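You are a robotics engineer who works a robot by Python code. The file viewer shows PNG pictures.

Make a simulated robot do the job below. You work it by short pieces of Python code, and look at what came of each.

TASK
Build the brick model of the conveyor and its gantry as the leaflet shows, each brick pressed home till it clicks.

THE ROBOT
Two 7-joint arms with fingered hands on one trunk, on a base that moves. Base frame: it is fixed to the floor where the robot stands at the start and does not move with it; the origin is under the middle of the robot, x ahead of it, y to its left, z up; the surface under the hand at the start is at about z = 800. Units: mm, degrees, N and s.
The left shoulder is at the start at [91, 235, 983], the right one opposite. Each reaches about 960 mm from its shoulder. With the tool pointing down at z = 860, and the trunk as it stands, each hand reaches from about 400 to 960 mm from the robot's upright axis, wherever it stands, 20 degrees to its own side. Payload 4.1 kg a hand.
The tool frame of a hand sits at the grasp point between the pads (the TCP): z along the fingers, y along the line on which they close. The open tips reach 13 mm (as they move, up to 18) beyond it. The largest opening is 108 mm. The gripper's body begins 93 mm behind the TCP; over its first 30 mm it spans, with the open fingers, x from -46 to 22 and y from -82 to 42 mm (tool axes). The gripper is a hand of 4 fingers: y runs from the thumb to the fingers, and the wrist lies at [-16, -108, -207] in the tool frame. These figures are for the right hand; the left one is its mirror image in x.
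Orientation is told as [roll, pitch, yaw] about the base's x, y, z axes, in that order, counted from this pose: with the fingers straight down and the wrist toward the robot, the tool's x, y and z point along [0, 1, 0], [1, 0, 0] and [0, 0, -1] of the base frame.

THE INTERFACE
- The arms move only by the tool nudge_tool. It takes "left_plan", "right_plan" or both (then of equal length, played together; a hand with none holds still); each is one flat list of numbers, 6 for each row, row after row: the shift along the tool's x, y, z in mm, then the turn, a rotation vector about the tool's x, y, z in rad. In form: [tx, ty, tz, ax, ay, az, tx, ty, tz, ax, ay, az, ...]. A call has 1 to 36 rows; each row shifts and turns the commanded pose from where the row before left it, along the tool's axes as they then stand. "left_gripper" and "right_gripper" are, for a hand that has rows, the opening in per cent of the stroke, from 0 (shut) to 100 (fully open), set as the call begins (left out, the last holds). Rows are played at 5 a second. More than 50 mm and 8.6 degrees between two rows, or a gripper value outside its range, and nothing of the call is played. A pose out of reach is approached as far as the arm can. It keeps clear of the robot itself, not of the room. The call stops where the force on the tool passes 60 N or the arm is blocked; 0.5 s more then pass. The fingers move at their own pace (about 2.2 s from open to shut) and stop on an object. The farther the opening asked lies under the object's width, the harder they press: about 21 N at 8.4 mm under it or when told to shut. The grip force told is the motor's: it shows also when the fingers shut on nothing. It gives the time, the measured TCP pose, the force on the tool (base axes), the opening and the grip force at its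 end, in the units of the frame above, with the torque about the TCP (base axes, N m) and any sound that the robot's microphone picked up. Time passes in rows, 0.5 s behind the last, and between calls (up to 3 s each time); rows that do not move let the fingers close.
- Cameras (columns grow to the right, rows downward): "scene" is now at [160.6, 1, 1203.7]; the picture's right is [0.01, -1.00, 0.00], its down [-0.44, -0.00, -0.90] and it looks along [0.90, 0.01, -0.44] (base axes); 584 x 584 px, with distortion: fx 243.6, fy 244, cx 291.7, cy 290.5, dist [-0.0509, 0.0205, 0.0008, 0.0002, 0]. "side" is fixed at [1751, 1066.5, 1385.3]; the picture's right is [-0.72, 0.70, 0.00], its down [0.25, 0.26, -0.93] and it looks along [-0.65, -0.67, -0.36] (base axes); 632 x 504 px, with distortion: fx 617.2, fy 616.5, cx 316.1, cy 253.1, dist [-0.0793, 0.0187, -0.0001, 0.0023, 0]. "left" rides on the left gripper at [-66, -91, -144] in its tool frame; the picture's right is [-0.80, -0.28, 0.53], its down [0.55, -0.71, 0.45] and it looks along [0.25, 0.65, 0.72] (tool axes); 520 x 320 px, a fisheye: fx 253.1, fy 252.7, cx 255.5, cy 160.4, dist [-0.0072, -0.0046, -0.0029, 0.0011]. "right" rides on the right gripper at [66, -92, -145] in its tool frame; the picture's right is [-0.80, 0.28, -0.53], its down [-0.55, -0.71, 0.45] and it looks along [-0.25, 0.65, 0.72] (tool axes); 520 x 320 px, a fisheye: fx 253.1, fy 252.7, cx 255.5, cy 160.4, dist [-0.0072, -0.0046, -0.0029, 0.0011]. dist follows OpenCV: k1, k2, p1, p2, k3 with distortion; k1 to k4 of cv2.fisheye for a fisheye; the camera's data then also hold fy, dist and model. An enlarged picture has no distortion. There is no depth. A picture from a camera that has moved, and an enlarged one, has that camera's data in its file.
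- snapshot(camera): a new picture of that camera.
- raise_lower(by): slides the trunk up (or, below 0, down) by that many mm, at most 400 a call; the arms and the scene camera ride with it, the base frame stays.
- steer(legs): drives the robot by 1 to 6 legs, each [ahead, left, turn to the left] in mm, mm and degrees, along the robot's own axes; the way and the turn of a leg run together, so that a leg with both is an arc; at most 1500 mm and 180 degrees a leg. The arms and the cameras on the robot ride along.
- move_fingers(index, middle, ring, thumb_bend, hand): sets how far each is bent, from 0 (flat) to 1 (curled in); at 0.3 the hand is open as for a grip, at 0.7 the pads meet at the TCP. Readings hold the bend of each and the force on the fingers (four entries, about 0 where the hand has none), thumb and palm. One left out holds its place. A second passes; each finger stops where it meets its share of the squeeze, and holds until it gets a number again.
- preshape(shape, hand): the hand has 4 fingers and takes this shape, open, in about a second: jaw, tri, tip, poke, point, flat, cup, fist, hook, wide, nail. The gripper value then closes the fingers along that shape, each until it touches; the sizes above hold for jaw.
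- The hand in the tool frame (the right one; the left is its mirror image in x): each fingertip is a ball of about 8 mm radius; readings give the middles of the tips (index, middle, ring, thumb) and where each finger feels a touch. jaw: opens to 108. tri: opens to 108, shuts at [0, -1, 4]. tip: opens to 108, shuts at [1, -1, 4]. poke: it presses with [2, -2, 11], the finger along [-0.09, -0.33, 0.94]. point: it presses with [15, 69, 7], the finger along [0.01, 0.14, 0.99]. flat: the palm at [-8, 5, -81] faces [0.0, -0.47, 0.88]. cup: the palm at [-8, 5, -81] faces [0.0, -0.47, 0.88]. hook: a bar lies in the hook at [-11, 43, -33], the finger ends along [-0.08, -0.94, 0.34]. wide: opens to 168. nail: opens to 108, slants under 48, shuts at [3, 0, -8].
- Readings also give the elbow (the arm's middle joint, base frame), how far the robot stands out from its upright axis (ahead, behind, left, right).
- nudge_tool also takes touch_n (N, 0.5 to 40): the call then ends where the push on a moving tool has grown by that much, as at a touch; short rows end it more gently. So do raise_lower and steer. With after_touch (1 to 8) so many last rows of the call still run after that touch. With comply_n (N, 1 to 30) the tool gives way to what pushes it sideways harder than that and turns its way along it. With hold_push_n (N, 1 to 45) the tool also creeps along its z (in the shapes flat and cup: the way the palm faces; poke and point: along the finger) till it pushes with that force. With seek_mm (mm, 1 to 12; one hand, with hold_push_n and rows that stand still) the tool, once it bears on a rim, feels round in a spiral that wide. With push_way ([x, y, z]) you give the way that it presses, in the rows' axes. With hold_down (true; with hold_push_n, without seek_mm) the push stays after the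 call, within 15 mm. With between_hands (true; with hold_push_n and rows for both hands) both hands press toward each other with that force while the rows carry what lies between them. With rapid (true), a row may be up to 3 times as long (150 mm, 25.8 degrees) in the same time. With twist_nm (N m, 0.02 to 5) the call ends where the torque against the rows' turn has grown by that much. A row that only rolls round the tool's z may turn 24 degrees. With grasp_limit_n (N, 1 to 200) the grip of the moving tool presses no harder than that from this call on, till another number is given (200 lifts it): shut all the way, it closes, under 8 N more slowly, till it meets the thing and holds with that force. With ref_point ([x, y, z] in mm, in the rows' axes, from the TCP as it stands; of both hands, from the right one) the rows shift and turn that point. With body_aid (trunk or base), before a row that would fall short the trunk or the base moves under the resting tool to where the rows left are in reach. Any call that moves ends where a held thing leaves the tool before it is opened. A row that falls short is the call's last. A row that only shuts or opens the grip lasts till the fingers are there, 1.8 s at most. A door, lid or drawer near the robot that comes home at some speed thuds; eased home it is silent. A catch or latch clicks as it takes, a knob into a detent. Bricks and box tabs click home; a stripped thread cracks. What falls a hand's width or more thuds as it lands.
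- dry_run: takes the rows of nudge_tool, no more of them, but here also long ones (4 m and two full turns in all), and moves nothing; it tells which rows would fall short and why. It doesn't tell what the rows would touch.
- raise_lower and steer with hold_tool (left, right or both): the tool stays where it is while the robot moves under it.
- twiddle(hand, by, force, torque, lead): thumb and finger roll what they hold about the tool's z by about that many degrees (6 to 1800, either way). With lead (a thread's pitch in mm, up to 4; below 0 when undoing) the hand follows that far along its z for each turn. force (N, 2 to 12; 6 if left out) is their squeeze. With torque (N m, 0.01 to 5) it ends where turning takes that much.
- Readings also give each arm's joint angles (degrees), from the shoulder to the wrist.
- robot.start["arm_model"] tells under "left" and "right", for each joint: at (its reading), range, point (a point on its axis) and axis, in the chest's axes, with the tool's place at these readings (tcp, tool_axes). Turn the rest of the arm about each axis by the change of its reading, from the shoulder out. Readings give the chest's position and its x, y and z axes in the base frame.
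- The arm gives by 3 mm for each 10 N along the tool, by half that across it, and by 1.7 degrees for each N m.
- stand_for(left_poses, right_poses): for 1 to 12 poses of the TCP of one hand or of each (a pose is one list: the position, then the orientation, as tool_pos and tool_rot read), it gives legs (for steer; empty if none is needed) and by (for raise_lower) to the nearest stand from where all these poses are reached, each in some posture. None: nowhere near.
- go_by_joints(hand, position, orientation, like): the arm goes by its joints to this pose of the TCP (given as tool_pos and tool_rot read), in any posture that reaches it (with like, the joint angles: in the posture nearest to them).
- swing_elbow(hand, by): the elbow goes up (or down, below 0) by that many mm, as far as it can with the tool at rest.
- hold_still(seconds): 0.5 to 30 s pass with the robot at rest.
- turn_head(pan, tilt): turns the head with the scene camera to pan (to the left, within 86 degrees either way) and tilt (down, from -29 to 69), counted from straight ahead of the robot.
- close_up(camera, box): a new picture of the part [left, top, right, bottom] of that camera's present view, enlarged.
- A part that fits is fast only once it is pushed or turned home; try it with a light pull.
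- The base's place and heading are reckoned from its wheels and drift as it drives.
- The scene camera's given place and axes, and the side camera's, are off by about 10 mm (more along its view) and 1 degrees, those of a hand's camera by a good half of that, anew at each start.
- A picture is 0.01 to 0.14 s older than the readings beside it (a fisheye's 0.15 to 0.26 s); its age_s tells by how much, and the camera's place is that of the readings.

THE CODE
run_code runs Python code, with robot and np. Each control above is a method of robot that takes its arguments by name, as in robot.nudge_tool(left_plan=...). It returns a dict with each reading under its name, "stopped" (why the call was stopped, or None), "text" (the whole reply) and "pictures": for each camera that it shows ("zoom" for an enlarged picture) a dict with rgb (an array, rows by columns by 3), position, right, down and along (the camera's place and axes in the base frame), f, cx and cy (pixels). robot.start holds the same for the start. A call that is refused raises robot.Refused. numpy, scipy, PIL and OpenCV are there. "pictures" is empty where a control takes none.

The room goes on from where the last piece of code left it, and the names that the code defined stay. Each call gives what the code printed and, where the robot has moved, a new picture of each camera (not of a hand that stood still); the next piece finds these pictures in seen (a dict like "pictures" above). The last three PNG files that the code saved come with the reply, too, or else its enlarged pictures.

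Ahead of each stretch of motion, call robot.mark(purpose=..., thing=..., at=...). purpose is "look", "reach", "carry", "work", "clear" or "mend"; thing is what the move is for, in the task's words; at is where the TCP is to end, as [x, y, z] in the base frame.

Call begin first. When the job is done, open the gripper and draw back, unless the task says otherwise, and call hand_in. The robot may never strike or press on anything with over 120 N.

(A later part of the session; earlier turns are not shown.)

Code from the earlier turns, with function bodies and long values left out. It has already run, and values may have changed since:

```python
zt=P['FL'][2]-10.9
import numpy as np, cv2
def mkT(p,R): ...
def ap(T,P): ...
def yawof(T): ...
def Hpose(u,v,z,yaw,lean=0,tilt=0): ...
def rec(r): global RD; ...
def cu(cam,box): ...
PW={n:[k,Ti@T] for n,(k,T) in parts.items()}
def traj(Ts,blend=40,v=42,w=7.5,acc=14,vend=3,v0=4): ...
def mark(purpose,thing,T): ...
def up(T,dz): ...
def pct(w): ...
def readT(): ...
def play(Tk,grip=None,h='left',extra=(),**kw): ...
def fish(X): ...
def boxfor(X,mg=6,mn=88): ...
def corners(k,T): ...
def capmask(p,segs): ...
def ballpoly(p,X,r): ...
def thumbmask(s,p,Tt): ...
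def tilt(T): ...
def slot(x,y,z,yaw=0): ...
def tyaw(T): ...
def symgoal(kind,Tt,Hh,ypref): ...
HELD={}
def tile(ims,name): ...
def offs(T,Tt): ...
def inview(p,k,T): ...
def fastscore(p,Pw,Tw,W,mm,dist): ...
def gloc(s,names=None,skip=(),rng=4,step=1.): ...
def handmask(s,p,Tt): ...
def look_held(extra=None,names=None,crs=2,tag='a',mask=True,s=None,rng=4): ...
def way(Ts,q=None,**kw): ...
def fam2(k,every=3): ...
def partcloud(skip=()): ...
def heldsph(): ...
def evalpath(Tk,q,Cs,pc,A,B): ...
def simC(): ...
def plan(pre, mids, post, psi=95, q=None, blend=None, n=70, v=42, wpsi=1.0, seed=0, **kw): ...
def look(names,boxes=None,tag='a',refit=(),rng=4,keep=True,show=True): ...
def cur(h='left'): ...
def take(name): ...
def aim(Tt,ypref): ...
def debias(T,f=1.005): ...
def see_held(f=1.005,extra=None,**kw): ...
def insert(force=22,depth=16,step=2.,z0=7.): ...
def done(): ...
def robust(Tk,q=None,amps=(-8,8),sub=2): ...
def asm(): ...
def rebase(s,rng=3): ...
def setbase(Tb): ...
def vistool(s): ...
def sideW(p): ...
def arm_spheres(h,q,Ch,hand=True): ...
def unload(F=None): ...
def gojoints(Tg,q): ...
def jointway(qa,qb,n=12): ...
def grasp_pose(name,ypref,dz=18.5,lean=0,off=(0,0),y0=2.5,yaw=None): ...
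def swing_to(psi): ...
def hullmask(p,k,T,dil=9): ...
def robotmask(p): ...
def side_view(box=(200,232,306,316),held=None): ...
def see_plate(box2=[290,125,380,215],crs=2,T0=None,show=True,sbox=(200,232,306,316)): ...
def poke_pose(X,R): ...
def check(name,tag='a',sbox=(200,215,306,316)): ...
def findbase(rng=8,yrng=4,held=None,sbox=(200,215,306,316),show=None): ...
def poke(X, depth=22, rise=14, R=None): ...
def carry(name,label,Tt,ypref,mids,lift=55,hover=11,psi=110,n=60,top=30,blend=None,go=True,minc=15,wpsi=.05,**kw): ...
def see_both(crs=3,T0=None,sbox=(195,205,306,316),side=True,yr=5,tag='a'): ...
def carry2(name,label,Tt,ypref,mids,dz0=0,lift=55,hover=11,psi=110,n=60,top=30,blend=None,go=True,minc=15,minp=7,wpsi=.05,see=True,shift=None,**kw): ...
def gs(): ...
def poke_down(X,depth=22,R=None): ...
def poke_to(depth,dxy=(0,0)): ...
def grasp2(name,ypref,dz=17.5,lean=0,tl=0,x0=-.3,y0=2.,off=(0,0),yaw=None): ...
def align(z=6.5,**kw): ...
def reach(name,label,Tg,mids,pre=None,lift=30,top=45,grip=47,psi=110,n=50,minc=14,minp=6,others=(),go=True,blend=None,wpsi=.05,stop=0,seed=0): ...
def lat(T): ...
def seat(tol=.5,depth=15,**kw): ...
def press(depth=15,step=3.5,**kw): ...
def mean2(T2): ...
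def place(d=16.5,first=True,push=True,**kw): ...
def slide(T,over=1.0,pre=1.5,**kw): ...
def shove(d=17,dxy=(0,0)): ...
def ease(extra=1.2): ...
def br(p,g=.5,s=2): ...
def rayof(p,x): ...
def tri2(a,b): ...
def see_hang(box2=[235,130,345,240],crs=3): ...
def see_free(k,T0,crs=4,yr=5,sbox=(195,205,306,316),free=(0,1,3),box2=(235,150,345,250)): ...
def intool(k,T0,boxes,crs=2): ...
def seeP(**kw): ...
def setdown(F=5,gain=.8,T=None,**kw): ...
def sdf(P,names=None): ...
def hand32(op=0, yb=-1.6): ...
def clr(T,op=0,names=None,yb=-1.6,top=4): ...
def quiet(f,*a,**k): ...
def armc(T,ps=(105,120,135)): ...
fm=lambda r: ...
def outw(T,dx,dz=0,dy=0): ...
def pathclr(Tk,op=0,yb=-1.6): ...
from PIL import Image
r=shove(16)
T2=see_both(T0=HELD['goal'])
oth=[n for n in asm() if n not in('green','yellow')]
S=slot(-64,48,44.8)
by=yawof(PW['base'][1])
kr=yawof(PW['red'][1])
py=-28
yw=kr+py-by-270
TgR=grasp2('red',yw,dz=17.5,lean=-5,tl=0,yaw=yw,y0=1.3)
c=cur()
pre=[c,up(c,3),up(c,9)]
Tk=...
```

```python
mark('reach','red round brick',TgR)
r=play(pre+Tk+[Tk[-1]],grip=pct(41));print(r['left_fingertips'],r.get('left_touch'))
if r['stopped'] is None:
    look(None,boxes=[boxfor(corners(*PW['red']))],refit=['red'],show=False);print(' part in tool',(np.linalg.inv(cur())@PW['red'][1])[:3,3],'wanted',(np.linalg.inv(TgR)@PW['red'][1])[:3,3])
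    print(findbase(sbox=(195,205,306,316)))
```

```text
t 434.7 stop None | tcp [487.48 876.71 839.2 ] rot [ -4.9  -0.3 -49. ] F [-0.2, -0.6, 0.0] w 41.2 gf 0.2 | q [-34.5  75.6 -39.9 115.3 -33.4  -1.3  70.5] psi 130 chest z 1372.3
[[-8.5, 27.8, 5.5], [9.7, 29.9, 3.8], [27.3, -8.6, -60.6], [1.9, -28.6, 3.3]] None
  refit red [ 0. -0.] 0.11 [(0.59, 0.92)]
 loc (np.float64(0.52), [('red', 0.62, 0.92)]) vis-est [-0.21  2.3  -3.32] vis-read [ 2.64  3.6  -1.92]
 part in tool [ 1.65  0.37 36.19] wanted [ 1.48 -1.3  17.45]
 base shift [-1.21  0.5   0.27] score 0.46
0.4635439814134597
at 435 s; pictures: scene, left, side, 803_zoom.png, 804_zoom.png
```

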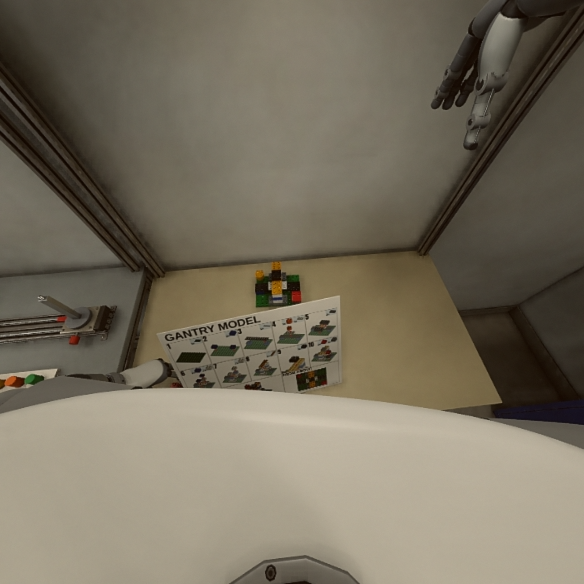

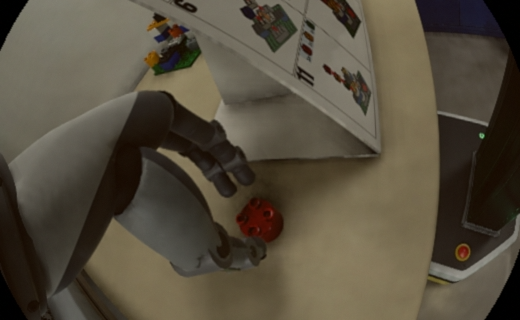

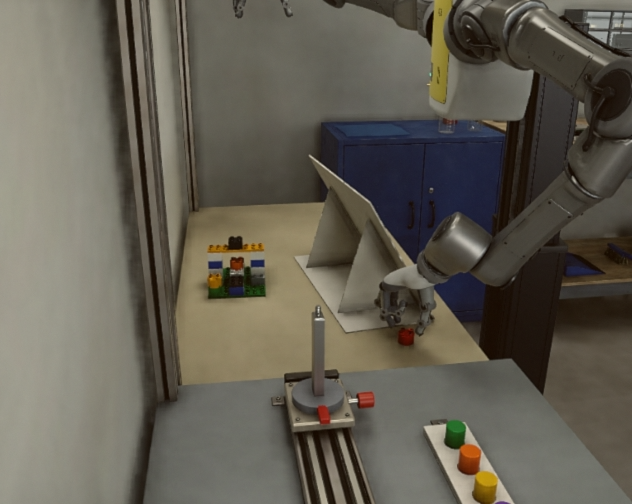

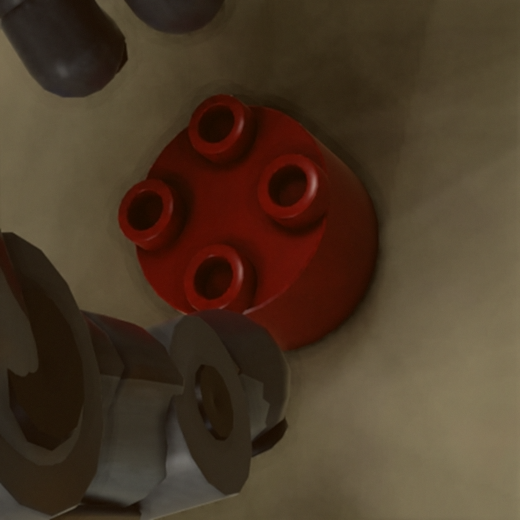

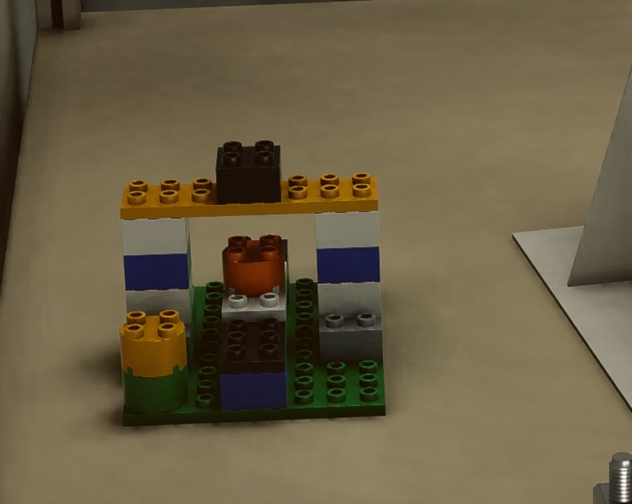

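```python
TgR=grasp2('red',yw,dz=17.3,lean=-5,tl=0,yaw=yw,y0=.6)
mark('reach','red round brick',TgR)
r=play([up(TgR,12),up(TgR,4),TgR,TgR]);print(r['left_fingertips'],r.get('left_touch'))
look(None,boxes=[boxfor(corners(*PW['red']))],refit=['red'],show=False);print(' part in tool',(np.linalg.inv(cur())@PW['red'][1])[:3,3],'wanted',(np.linalg.inv(TgR)@PW['red'][1])[:3,3])
MR=[[600,945,885,-48,-5,0],[790,800,925,-36,-5,0]]
Tk=carry2('red','red round brick',slot(-64,48,44.8),-28,MR,lift=42,top=45,hover=11,go=False,wpsi=.03,blend=[22,80,80,16])
print([np.round(T[:3,3]).tolist() for T in Tk]);print(pathclr(Tk,0))
```

```text
grasp red yaw -48.9 width 43 [489.87 878.53 818.4 ] z axis [-0.07 -0.06 -1.  ]
t 435.7 stop None | tcp [489.79 875.16 818.2 ] rot [ -5.5  -0.1 -49.2] F [0.1, 0.3, -0.7] w 41.2 gf 0.0 | q [-31.4  73.6 -43.  112.4 -33.   -0.9  69.8] psi 129 chest z 1372.3
[[-8.5, 27.8, 5.5], [9.7, 29.9, 3.8], [27.3, -8.6, -60.6], [1.9, -28.6, 3.3]] None
  refit red [ 0.01 -0.  ] -0.03 [(0.7, 0.94)]
 loc (np.float64(0.52), [('red', 0.74, 0.92)]) vis-est [ 0.87 -0.59 -0.36] vis-read [ 0.95  2.78 -0.17]
 part in tool [ 1.29 -1.63 16.9 ] wanted [ 1.46 -0.59 17.25]
 in tool [ 1.29 -1.63 16.9 ]
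 place at [855.14 620.02 862.83] yaw -28.0
plan n 18 x [ 0.1  0.7  0.1 -0.1 -0.3 -0.2  0.  -0.  -0.1  0.1 -0.6 -0.6] clear {'leaf': 33, 'nb': 78, 'wall': 36, 'parts': 30} err 0.0 psi 104 J6max 9 dq 13 q [  56.   52. -101.   99.   11.  -34.   94.]
 robust (leaf,nb,wall,psi,J6) [(33, 78, 36, 96, -37), (33, 78, 36, 107, -32)]
NOT RUN
[[491.0, 878.0, 829.0], [494.0, 880.0, 853.0], [521.0, 901.0, 867.0], [554.0, 925.0, 875.0], [592.0, 939.0, 884.0], [632.0, 931.0, 892.0], [665.0, 907.0, 899.0], [697.0, 880.0, 906.0], [728.0, 853.0, 912.0], [758.0, 824.0, 917.0], [783.0, 791.0, 919.0], [804.0, 755.0, 919.0], [820.0, 716.0, 917.0], [834.0, 677.0, 913.0], [847.0, 643.0, 910.0], [855.0, 621.0, 899.0], [855.0, 620.0, 882.0], [855.0, 620.0, 874.0]]
[(306, 328), (308, 328), (311, 329), (311, 327), (313, 326), (313, 325), (315, 326), (312, 322), (310, 320), (300, 308), (291, 298), (276, 283), (263, 268), (248, 253), (234, 239), (222, 225), (208, 213), (193, 197), (179, 183), (164, 167), (151, 153), (136, 138), (119, 121), (101, 103), (85, 85), (70, 68), (58, 55), (52, 47), (48, 43), (36, 38), (25, 33), (23, 24), (21, 16), (18, 12), (14, 9)]
at 436 s; pictures: scene, left, side, 807_zoom.png
```

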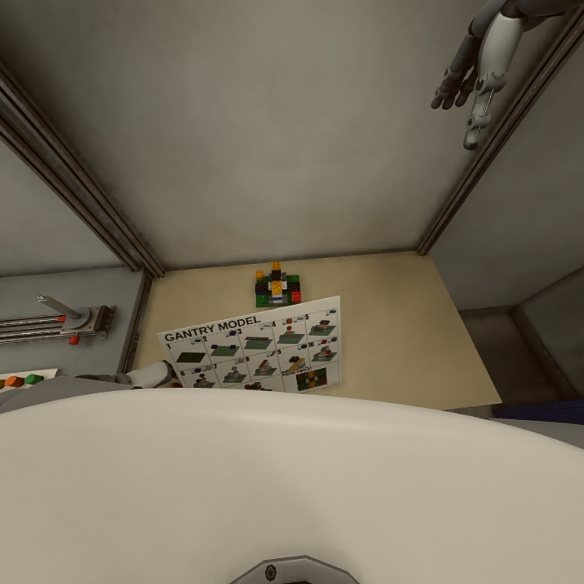

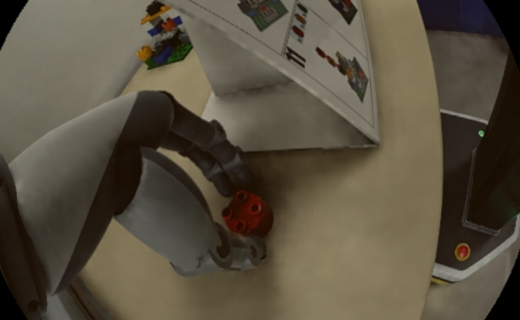

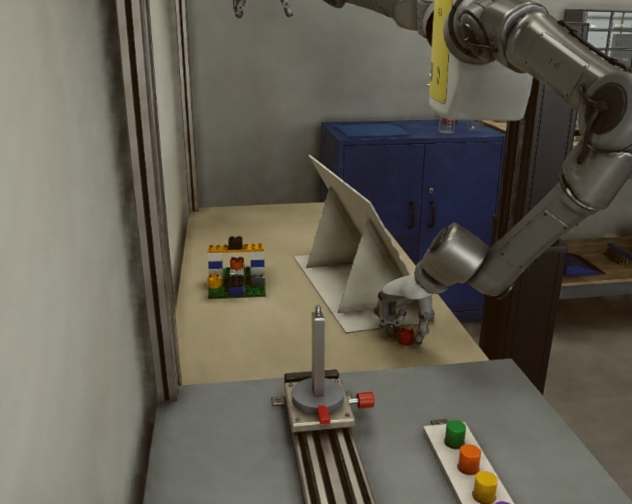

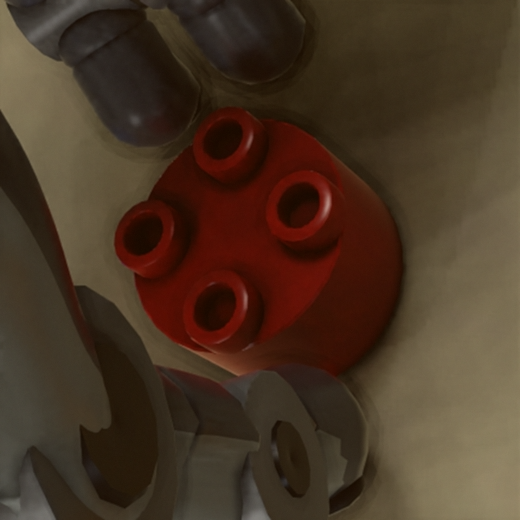

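```python
mark('reach','red round brick',cur())
r=play([cur()],grip=0);print(r['left_fingertips'],r['left_finger forces'],r.get('left_touch'))
if 18<r['left_grip_width']<30 and r['left_finger_force']>10 and sum(t is not None for t in r['left_touch'])==3:
    HELD['T0'][:2,3]+=cur()[:2,1]*1.
    T2=carry2('red','red round brick',slot(-64,48,44.8),-28,MR,lift=42,top=45,hover=11.5,wpsi=.03,blend=[22,80,80,16])
    if isinstance(T2,np.ndarray): print(lat(T2),lat(HELD['both']));print(HELD['H'][:3,3],clr(cur(),0,asm()))
```

```text
t 437.4 stop None | tcp [489.99 875.05 818.4 ] rot [ -5.5   0.  -49.1] F [-0.1, -0.1, 0.7] w 23.4 gf 20.5 | q [-31.4  73.6 -43.  112.4 -33.   -1.   69.9] psi 129 chest z 1372.3
[[-9.2, 19.4, 3.9], [9.9, 19.4, 3.0], [26.7, -8.1, -65.3], [0.9, -20.5, 2.7]] [9.9, 9.7, 0.0, 0.0, 19.6, 0.1] [[-7.4, 13.4, 4.2], [8.1, 14.5, 4.2], None, [0.7, -14.8, 3.4]]
 in tool [ 1.29 -0.63 16.9 ]
 place at [854.26 620.49 862.83] yaw -28.0
plan n 18 x [ 0.1  0.6  0.1 -0.2 -0.3 -0.1  0.  -0.  -0.1 -0.  -0.6 -0.7] clear {'leaf': 33, 'nb': 79, 'wall': 37, 'parts': 30} err 0.0 psi 107 J6max 9 dq 13 q [  59.   52. -105.   99.    8.  -32.   99.]
 robust (leaf,nb,wall,psi,J6) [(33, 79, 37, 100, -35), (33, 79, 37, 111, -31)]
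t 441.9 stop None | tcp [851.9  617.72 876.3 ] rot [ -5.3  -0.1 -27.8] F [0.1, 0.1, -0.2] w 22.8 gf 21.0 | q [  60.8   52.8 -107.    99.7    6.2  -32.5  102. ] psi 109 chest z 1369.9
[10.3, 10.2, 0.0, 0.1, 18.9, 0.0] [[-7.1, 14.1, 3.8], [7.1, 15.5, 4.8], None, [0.8, -14.6, 3.0]]
 loc 0.46 [0.88, 0.87, 0.86, 0.86, 0.66, 0.91, 0.71, 0.67, 0.77, 0.53, 0.6, 0.56, 0.89, 0.77, 0.88, 0.87, 0.82, 0.93, 0.82, 0.73, 0.89, 0.87, 0.61, 0.77] vis-est [-0.76 -0.37 -0.7 ] vis-read [ 1.59  2.41 -2.66]
 hand 0.51 [(0.59, 0.91)] ('offset', array([-0.24,  1.35, 10.81]), 'rot', array([ 0.23, -0.63,  0.55]))
 side (np.float64(0.44), [('base', 0.44, 0.75), ('blue2', 0.6, 0.8), ('blue4', 0.53, 0.76), ('blackP', 0.49, 0.73), ('whiteP', 0.5, 0.68), ('orange', 0.54, 0.55), ('greyL1', 0.27, 0.7), ('greyL2', 0.33, 0.78), ('white2', 0.48, 0.8), ('white4', 0.18, 0.76), ('blue3', 0.27, 0.92), ('white3', 0.49, 0.88), ('yellowP', 0.41, 0.63), ('black', 0.44, 0.73), ('green', 0.57, 0.71), ('yellow', 0.62, 0.58)])
 both [(0.57, 0.91), (0.79, 0.33)] ('offset', array([ 0.09,  1.39, 11.31]), 'rot', array([ 0.26, -0.63,  0.52]))
 in tool [ 0.82  0.69 16.93]
[ 0.18 -1.36 10.81] [-0.15 -1.39 11.31]
[ 0.82  0.69 16.93] ([('fin1', 'yellow', np.float64(14.1)), ('thumb1', 'yellow', np.float64(14.7)), ('fin1', 'yellowP', np.float64(20.1)), ('fin2', 'yellowP', np.float64(20.1))], np.float64(60.1))
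at 442 s; pictures: scene, left, side
```

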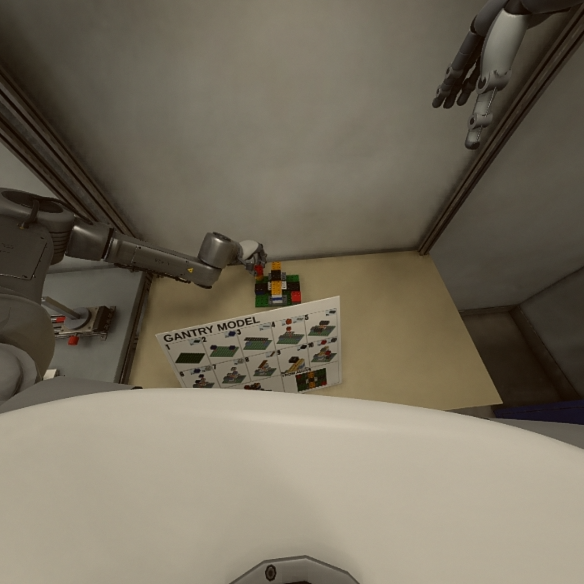

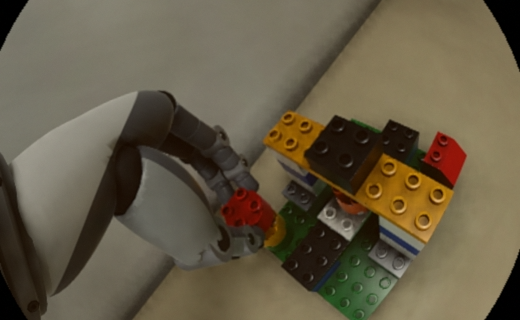

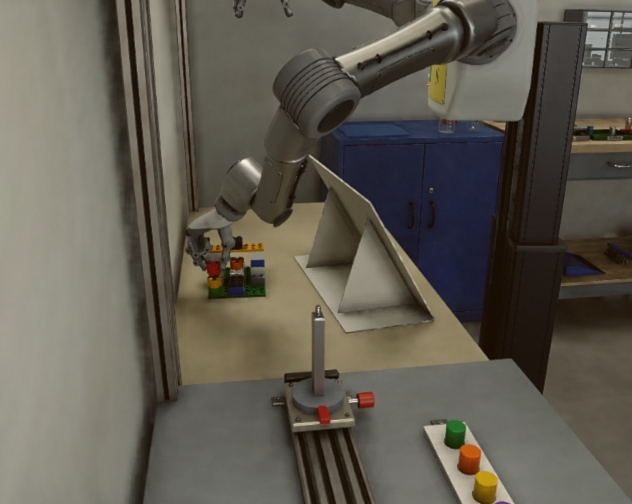

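```python
T2=place(d=16,push=False);print(lat(T2))
```

```text
t 443.0 stop None | tcp [851.54 618.93 870.7 ] rot [ -5.2  -0.4 -28.3] F [1.2, 0.1, 0.2] w 22.8 gf 21.7 | q [  59.9   52.7 -106.4   99.1    5.   -32.1  101.9] psi 108 chest z 1369.9
 loc 0.46 [0.88, 0.9, 0.89, 0.94, 0.68, 0.9, 0.66, 0.69, 0.81, 0.51, 0.6, 0.58, 0.89, 0.74, 0.88, 0.91, 0.83, 0.95, 0.8, 0.77, 0.97, 0.83, 0.65, 0.86] vis-est [ 0.07 -0.58  0.53] vis-read [ 1.67  1.91 -1.05]
 hand 0.51 [(0.61, 0.92)] ('offset', array([0.09, 0.69, 6.94]), 'rot', array([ 0.31, -0.17,  0.08]))
 side (np.float64(0.44), [('base', 0.45, 0.76), ('blue2', 0.62, 0.8), ('blue4', 0.51, 0.75), ('blackP', 0.47, 0.72), ('whiteP', 0.49, 0.67), ('orange', 0.59, 0.55), ('greyL1', 0.35, 0.69), ('greyL2', 0.33, 0.79), ('white2', 0.47, 0.82), ('blue3', 0.23, 0.93), ('white3', 0.46, 0.89), ('yellowP', 0.39, 0.61), ('black', 0.4, 0.76), ('green', 0.54, 0.72), ('yellow', 0.37, 0.61)])
 both [(0.59, 0.91), (0.78, 0.51)] ('offset', array([0.43, 0.72, 7.44]), 'rot', array([ 0.33, -0.17,  0.06]))
 in tool [ 0.72  0.57 16.83]
t 445.4 stop stopped in row 9 (left hand): the force on the tool changed by as much as was asked; the commanded pose now lies on the row's line, as far along as the tool got | tcp [852.18 617.67 867.5 ] rot [ -4.5  -0.8 -28.2] F [1.2, 0.1, 0.5] w 22.9 gf 20.8 | q [  59.2   52.2 -106.1   98.6    4.4  -32.8  101.7] psi 108 chest z 1369.8
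   > stopped in row 9 (left hand): the force on the tool changed by as much as was asked; the commanded pose now lies on the row's line, as far along as the tool got
 loc 0.46 [0.88, 0.9, 0.88, 0.97, 0.71, 0.91, 0.69, 0.69, 0.83, 0.55, 0.56, 0.59, 0.91, 0.7, 0.87, 0.9, 0.86, 0.93, 0.8, 0.77, 0.97, 0.82, 0.63] vis-est [-0.63  1.26 -1.23] vis-read [ 1.57  3.56 -2.73]
 hand 0.51 [(0.6, 0.91)] ('offset', array([-0.42,  0.06,  2.28]), 'rot', array([-0.46,  0.45, -0.1 ]))
 side (np.float64(0.43), [('base', 0.45, 0.77), ('blue2', 0.47, 0.74), ('blue4', 0.57, 0.78), ('blackP', 0.5, 0.72), ('whiteP', 0.45, 0.72), ('orange', 0.62, 0.52), ('greyL1', 0.37, 0.65), ('greyL2', 0.35, 0.77), ('white2', 0.42, 0.75), ('blue3', 0.23, 0.91), ('white1', 0.23, 0.49), ('white3', 0.55, 0.86), ('yellowP', 0.38, 0.6), ('black', 0.36, 0.74), ('green', 0.56, 0.66), ('yellow', 0.45, 0.86)])
 both [(0.6, 0.91), (0.74, 0.54)] ('offset', array([-0.03,  0.11,  2.82]), 'rot', array([-0.43,  0.43, -0.13]))
 in tool [ 0.71  0.42 16.6 ]
[ 0.41 -0.08  2.28] [ 0.03 -0.11  2.82]
[ 0.22 -0.09  2.55]
at 445 s; pictures: scene, left, side
```

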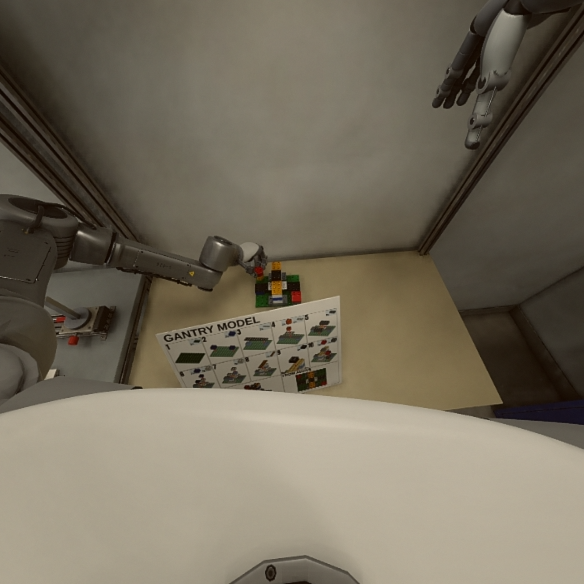

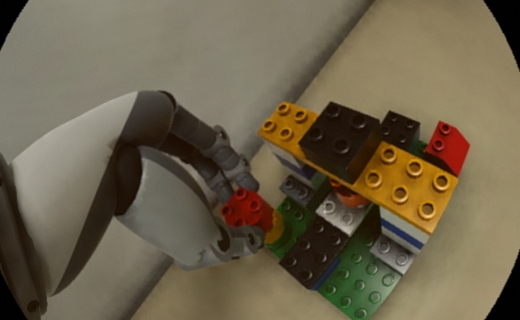

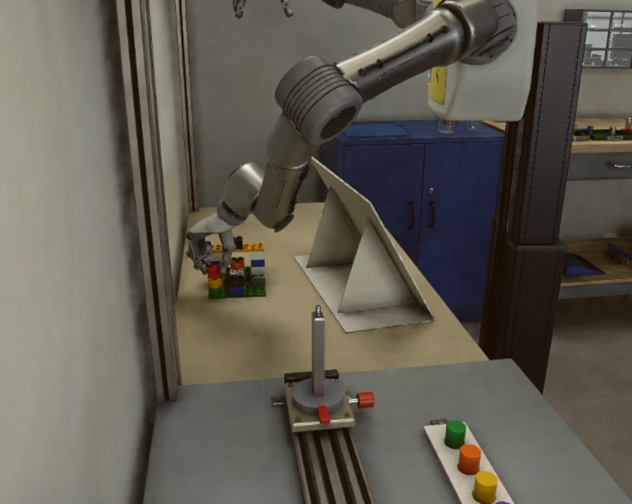

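```python
r=shove(15.5);print(r.get('heard'));T2=see_both(T0=HELD['goal']);print(lat(T2),lat(HELD['both']))
```

```text
t 446.9 stop None | tcp [852.4  618.92 861.5 ] rot [ -4.5  -1.  -28.2] F [-0.3, 3.4, 22.7] w 24.2 gf 21.8 | q [  58.2   51.4 -105.4   96.8    3.9  -31.9  101.4] psi 107 chest z 1370.5
   !! off by [-1.35 -2.31 12.23]
   > heard: click
[[-9.4, 17.0, 2.9], [10.2, 17.7, 2.8], [26.5, -4.5, -71.0], [0.7, -21.6, 2.9]] [10.3, 10.8, 0.0, 0.0, 24.1, 0.0]
click
 loc 0.47 [0.87, 0.89, 0.87, 1.0, 0.7, 0.93, 0.67, 0.69, 0.81, 0.53, 0.56, 0.65, 0.92, 0.77, 0.89, 0.91, 0.88, 0.96, 0.81, 0.81, 0.97, 0.83, 0.71] vis-est [-0.01 -0.31 -0.45] vis-read [ 2.19  1.99 -1.95]
 hand 0.51 [(0.59, 0.93)] ('offset', array([-0.68,  0.01, -1.1 ]), 'rot', array([-0.04,  0.04, -0.1 ]))
 side (np.float64(0.44), [('base', 0.45, 0.77), ('blue2', 0.47, 0.74), ('blue4', 0.54, 0.77), ('blackP', 0.48, 0.72), ('whiteP', 0.45, 0.71), ('orange', 0.61, 0.52), ('greyL1', 0.43, 0.71), ('greyL2', 0.3, 0.79), ('white2', 0.45, 0.85), ('blue1', 0.48, 0.93), ('blue3', 0.26, 0.89), ('white1', 0.4, 0.52), ('white3', 0.53, 0.87), ('yellowP', 0.4, 0.63), ('black', 0.41, 0.75), ('green', 0.48, 0.62), ('yellow', 0.4, 0.86)])
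 both [(0.6, 0.92), (0.71, 0.34)] ('offset', array([-0.35,  0.06, -0.65]), 'rot', array([-0.01, -0.01, -0.11]))
 in tool [ 0.6  -0.32 14.76]
[ 0.68 -0.04 -1.1 ] [ 0.34 -0.07 -0.65]
at 447 s; pictures: scene, left, side
```

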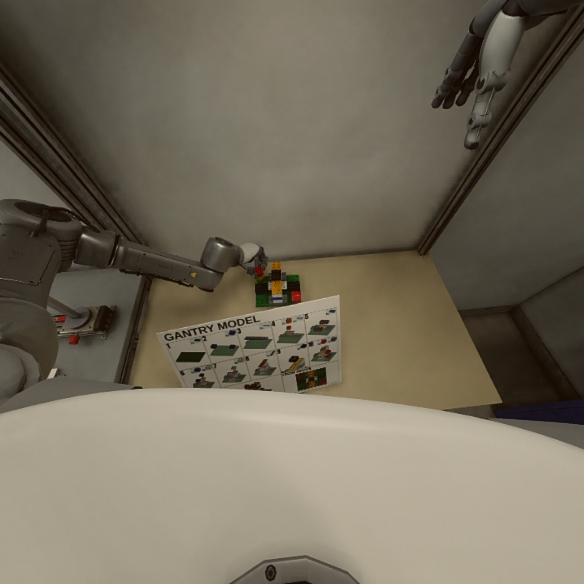

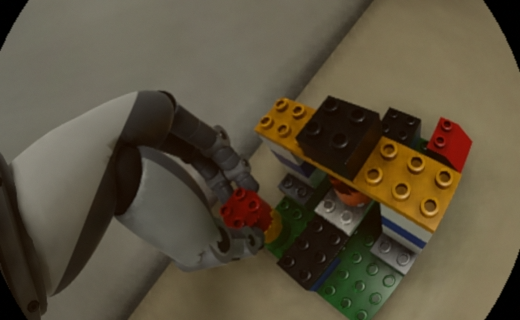

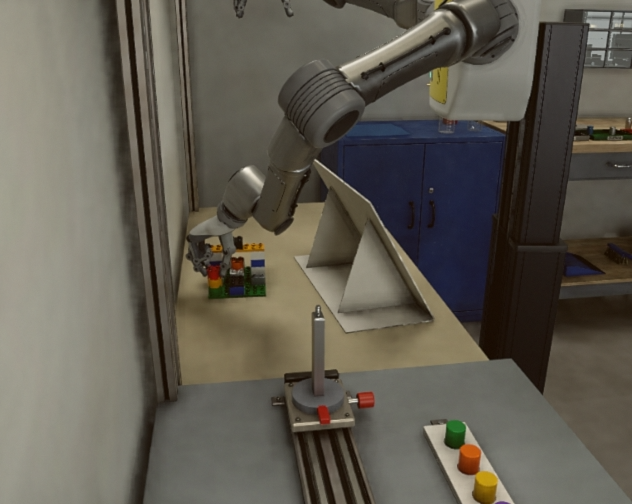

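```python
ease();done();print(RD['left_wrist_force'],asm()[-3:])
oth=[n for n in asm() if n not in('green','yellow','red')]
print(clr(cur(),0,oth),clr(cur(),7,oth))
c=cur();pre=[c,up(c,3),up(c,9)]
Tout=Hpose(815,700,950,-50,-3,0)
Tk=traj([pre[-1],up(c,50),Tout],blend=[22],v0=8);m=robust(pre+Tk)
print([np.round(T[:3,3]).tolist() for T in Tk]);print(pathclr(pre+Tk,7))
```

```text
t 447.8 stop None | tcp [851.51 617.93 861.8 ] rot [ -4.4  -0.8 -28.3] F [-0.6, -1.2, 1.7] w 23.3 gf 21.2 | q [  58.3   51.9 -105.4   97.8    4.1  -32.6  101.2] psi 107 chest z 1371.0
[-0.6, -1.2, 1.7] ['green', 'yellow', 'red']
([('thumb1', 'blackP', np.float64(17.4)), ('fin2', 'yellowP', np.float64(19.1)), ('fin2', 'white1', np.float64(19.4)), ('fin1', 'white1', np.float64(19.8))], np.float64(46.7)) ([('thumb1', 'blackP', np.float64(14.3)), ('fin2', 'white1', np.float64(18.8)), ('fin1', 'white1', np.float64(18.8)), ('fin2', 'yellowP', np.float64(18.9))], np.float64(46.8))
 robust (leaf,nb,wall,psi,J6) [(108, 170, 39, 119, -15), (118, 160, 39, 122, -12)]
[[854.0, 620.0, 883.0], [851.0, 626.0, 909.0], [842.0, 645.0, 922.0], [831.0, 668.0, 934.0], [823.0, 684.0, 942.0], [817.0, 695.0, 948.0], [815.0, 700.0, 950.0]]
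[(5, 1000), (5, 1000), (5, 1000), (5, 1000), (5, 1000), (5, 1000), (9, 1000), (18, 1000), (30, 1000), (35, 1000), (42, 1000), (48, 1000), (55, 1000), (61, 1000), (67, 1000), (72, 1000), (77, 1000), (80, 1000), (82, 1000)]
at 448 s; pictures: scene, side
```

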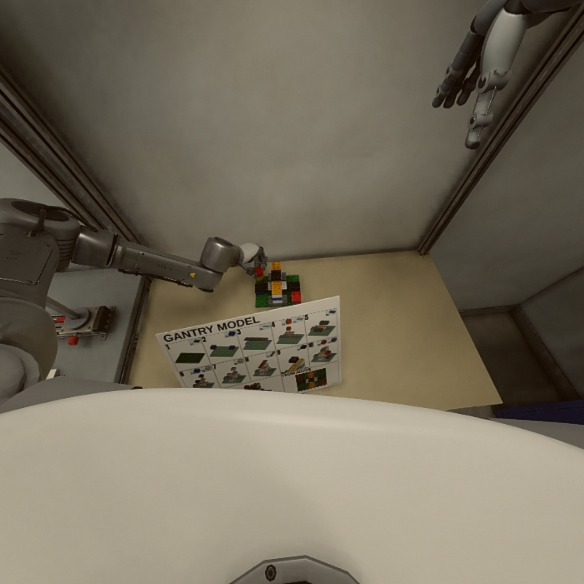

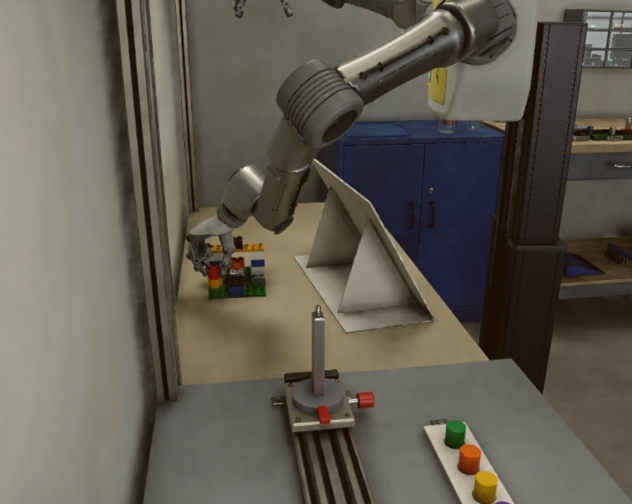

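```python
mark('clear','red round brick',Tout)
r=play(pre+Tk+[Tk[-1]],grip=pct(46));print(r['left_fingertips'],r.get('left_touch'))
print(findbase(sbox=(195,205,306,316)),PW['base'][1][:3,3],yawof(PW['base'][1]))
p=cu('side',[196,226,280,304]);Image.fromarray(np.array(br(p,.6,2))).save('a.png')
p=cu('left',boxfor(np.vstack([corners(*PW['base']),corners(*PW['black'])])));Image.fromarray(np.array(br(p,.6,2))).save('b.png')
p=cu('scene',[245,250,311,316]);Image.fromarray(np.array(br(p,.6,2))).save('c.png')
```

```text
t 451.4 stop None | tcp [813.68 699.31 952.7 ] rot [ -3.2  -0.1 -50.2] F [0.3, 0.4, -0.1] w 46.4 gf 0.0 | q [  69.6   70.  -115.4  110.4    4.9  -12.9   83.7] psi 120 chest z 1373.5
[[-9.6, 29.8, 4.0], [9.1, 30.9, 4.0], [26.7, -7.2, -60.3], [3.9, -31.9, 3.2]] None
 base shift [-0.64 -0.29  0.41] score 0.45
0.45025349716583696 [802.14 558.4  801.09] -92.1339961441756
at 451 s; pictures: scene, left, side, a.png, b.png, c.png
```

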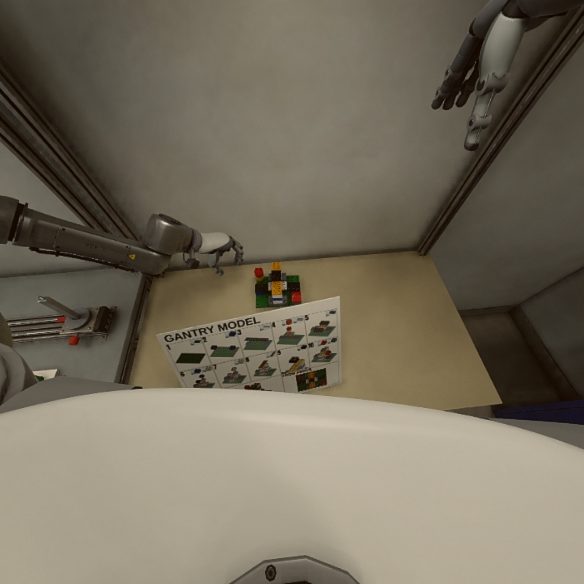

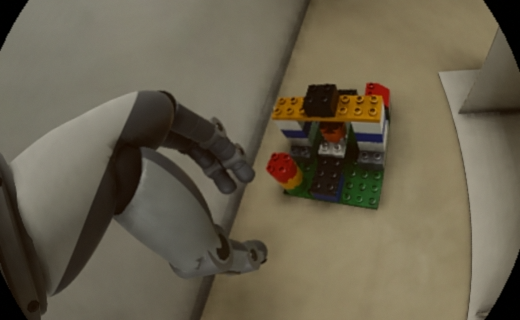

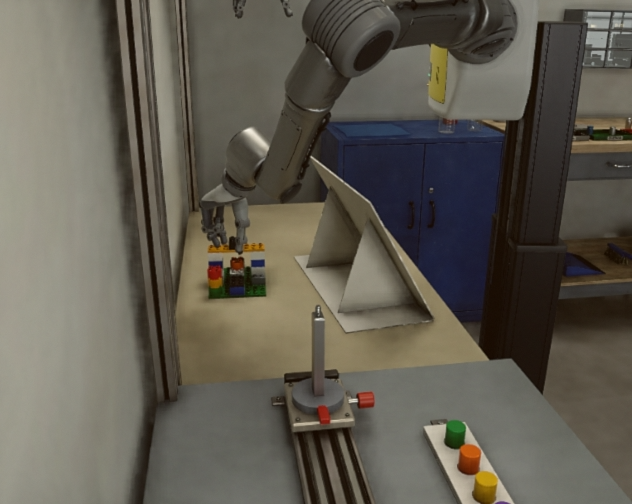

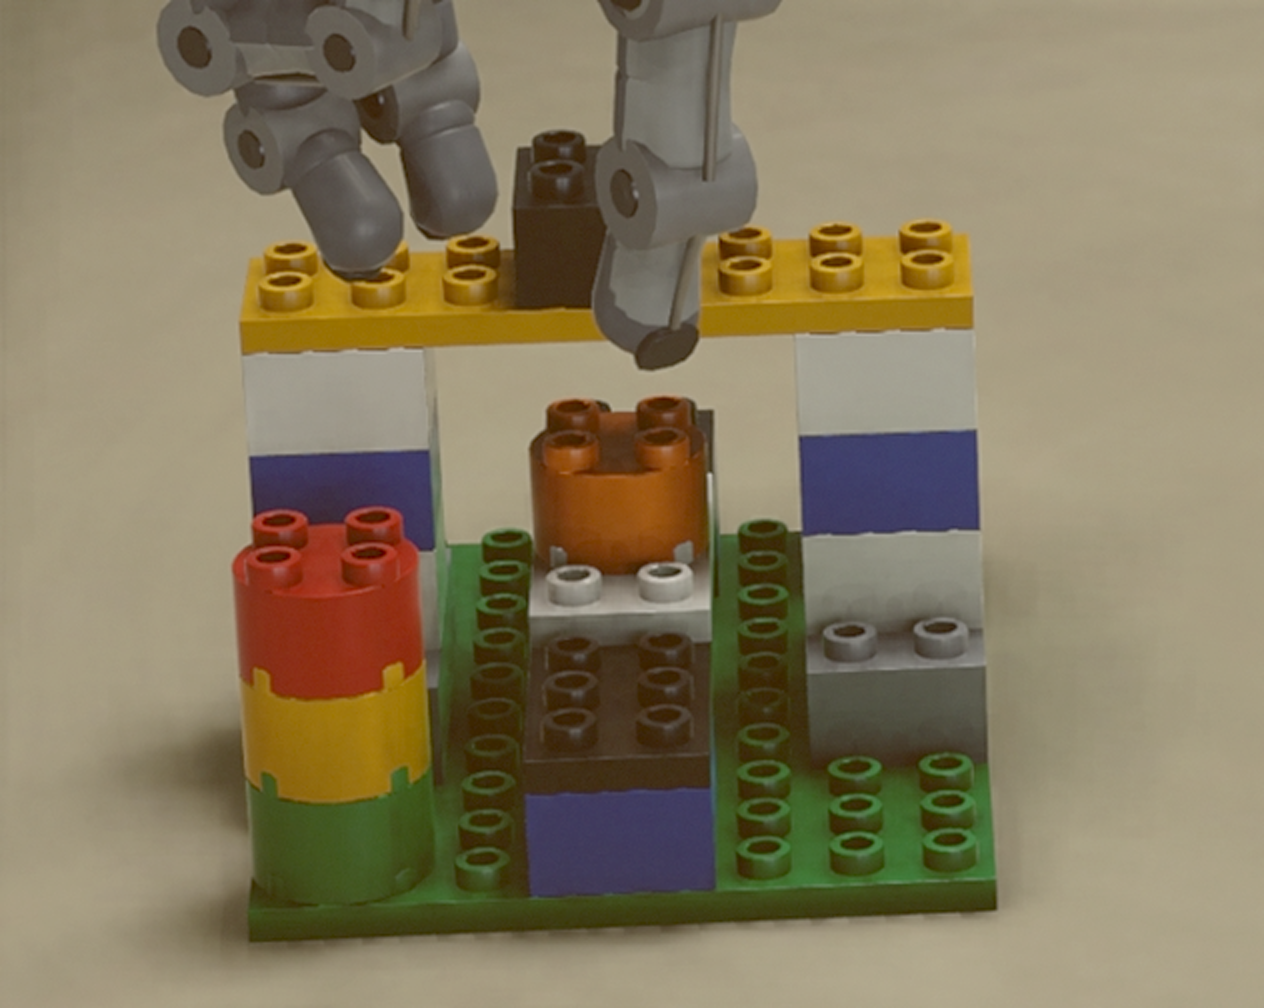

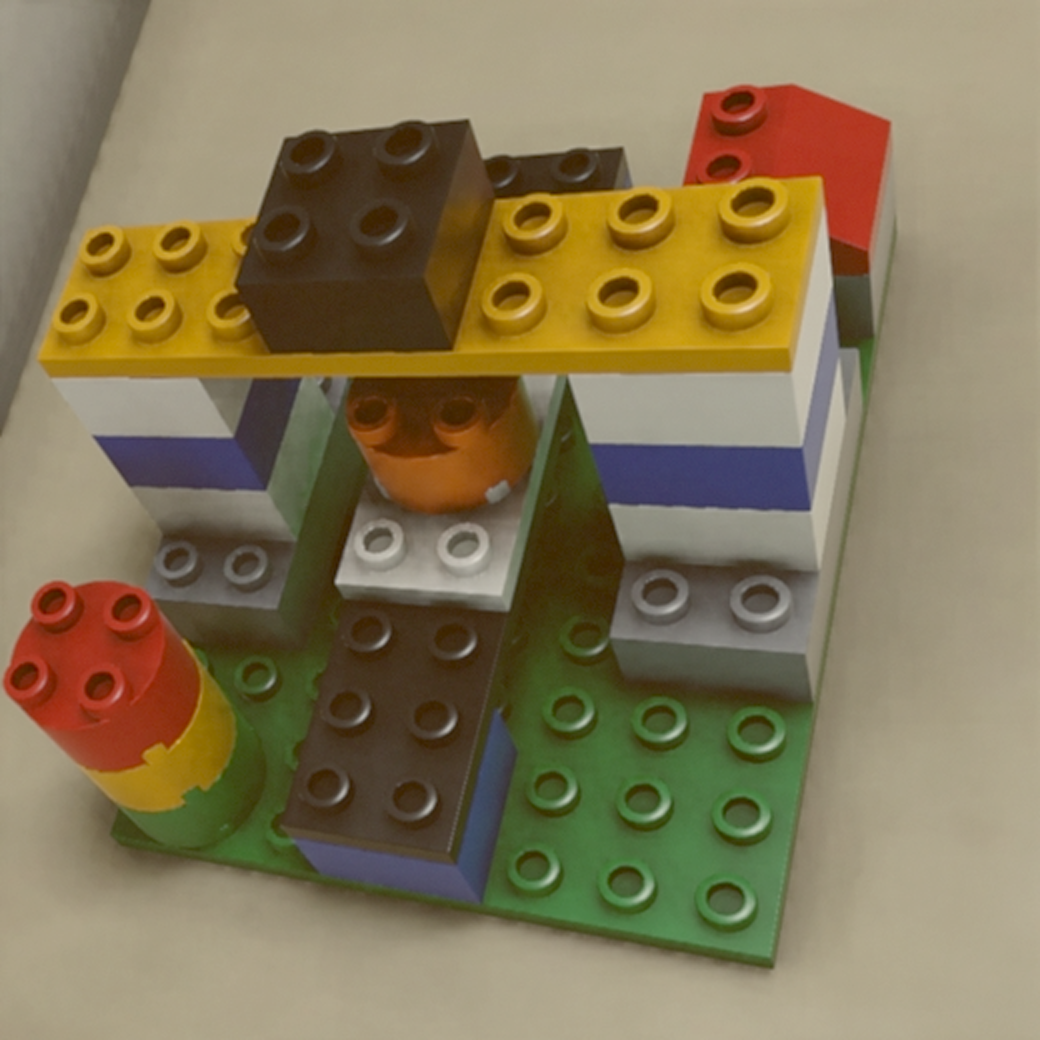

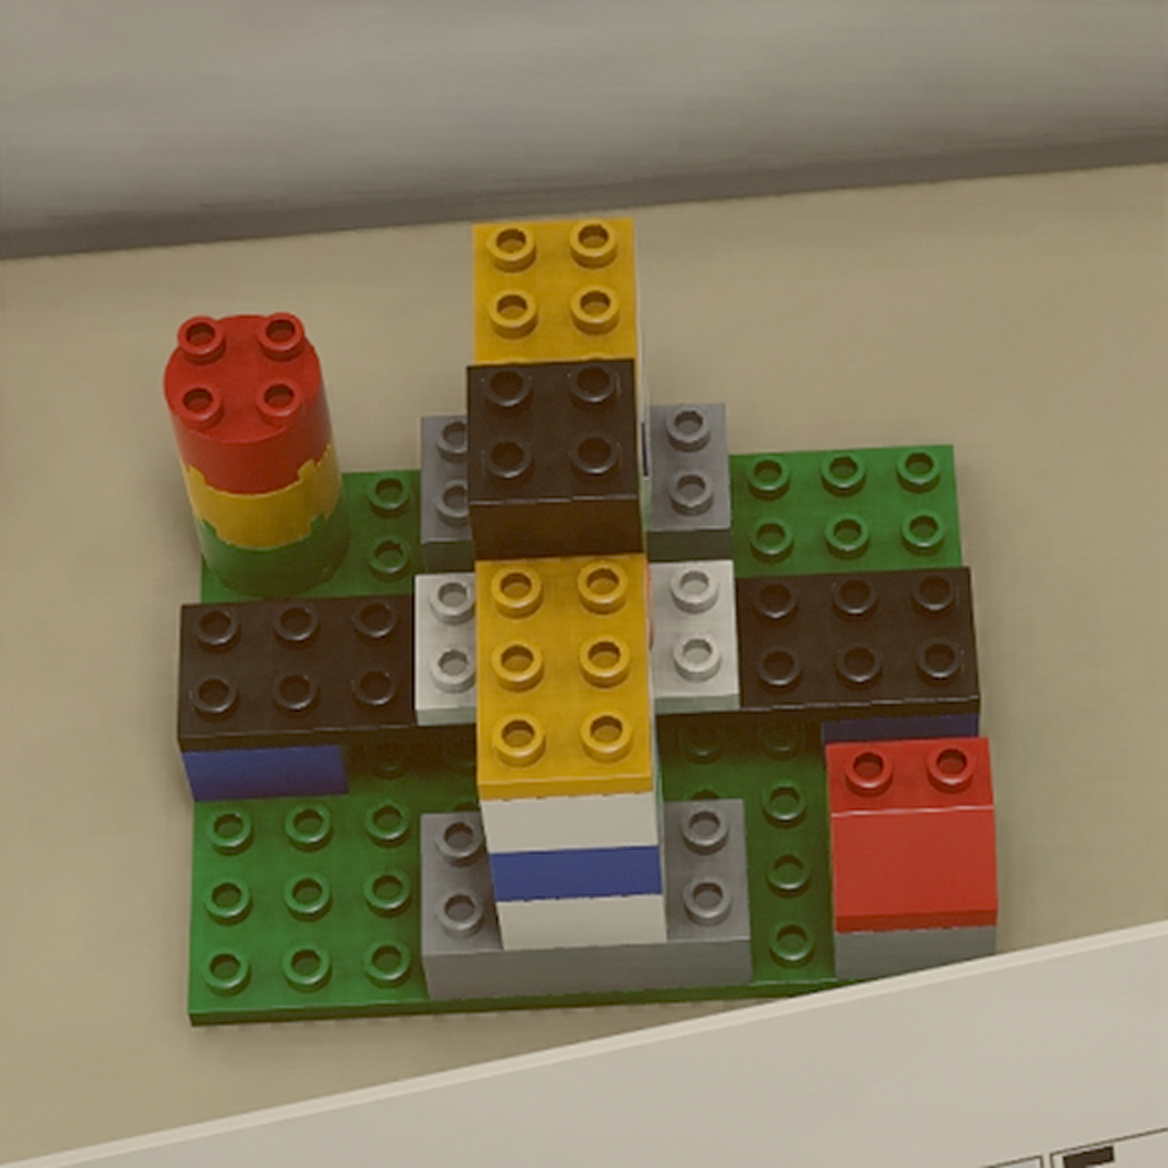

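```python
p=cu('scene',[280,330,345,395]);Image.fromarray(np.array(br(p,.8,2))).save('a.png')
p=cu('scene',[160,305,260,405]);Image.fromarray(np.array(br(p,.8,2))).save('b.png')
p=cu('scene',[250,295,350,395]);Image.fromarray(np.array(br(p,.8,2))).save('c.png')
c=cur();Tend=Hpose(775,800,1030,-55,0,0)
Tk,q1,cl=plan([c],[],[Tend],psi=120,n=1,wpsi=0,wj=0,blend=[]) if False else (traj([c,Tend],blend=[]),None,None)
m=robust(Tk);print([np.round(T[:3,3]).tolist() for T in Tk])
```

```text
robust (leaf,nb,wall,psi,J6) [(117, 165, 78, 127, -5), (117, 166, 78, 128, -2)]
[[812.0, 707.0, 955.0], [806.0, 722.0, 968.0], [797.0, 745.0, 986.0], [788.0, 768.0, 1004.0], [781.0, 784.0, 1017.0], [777.0, 795.0, 1026.0], [775.0, 800.0, 1030.0]]
at 451 s; pictures: a.png, b.png, c.png
```

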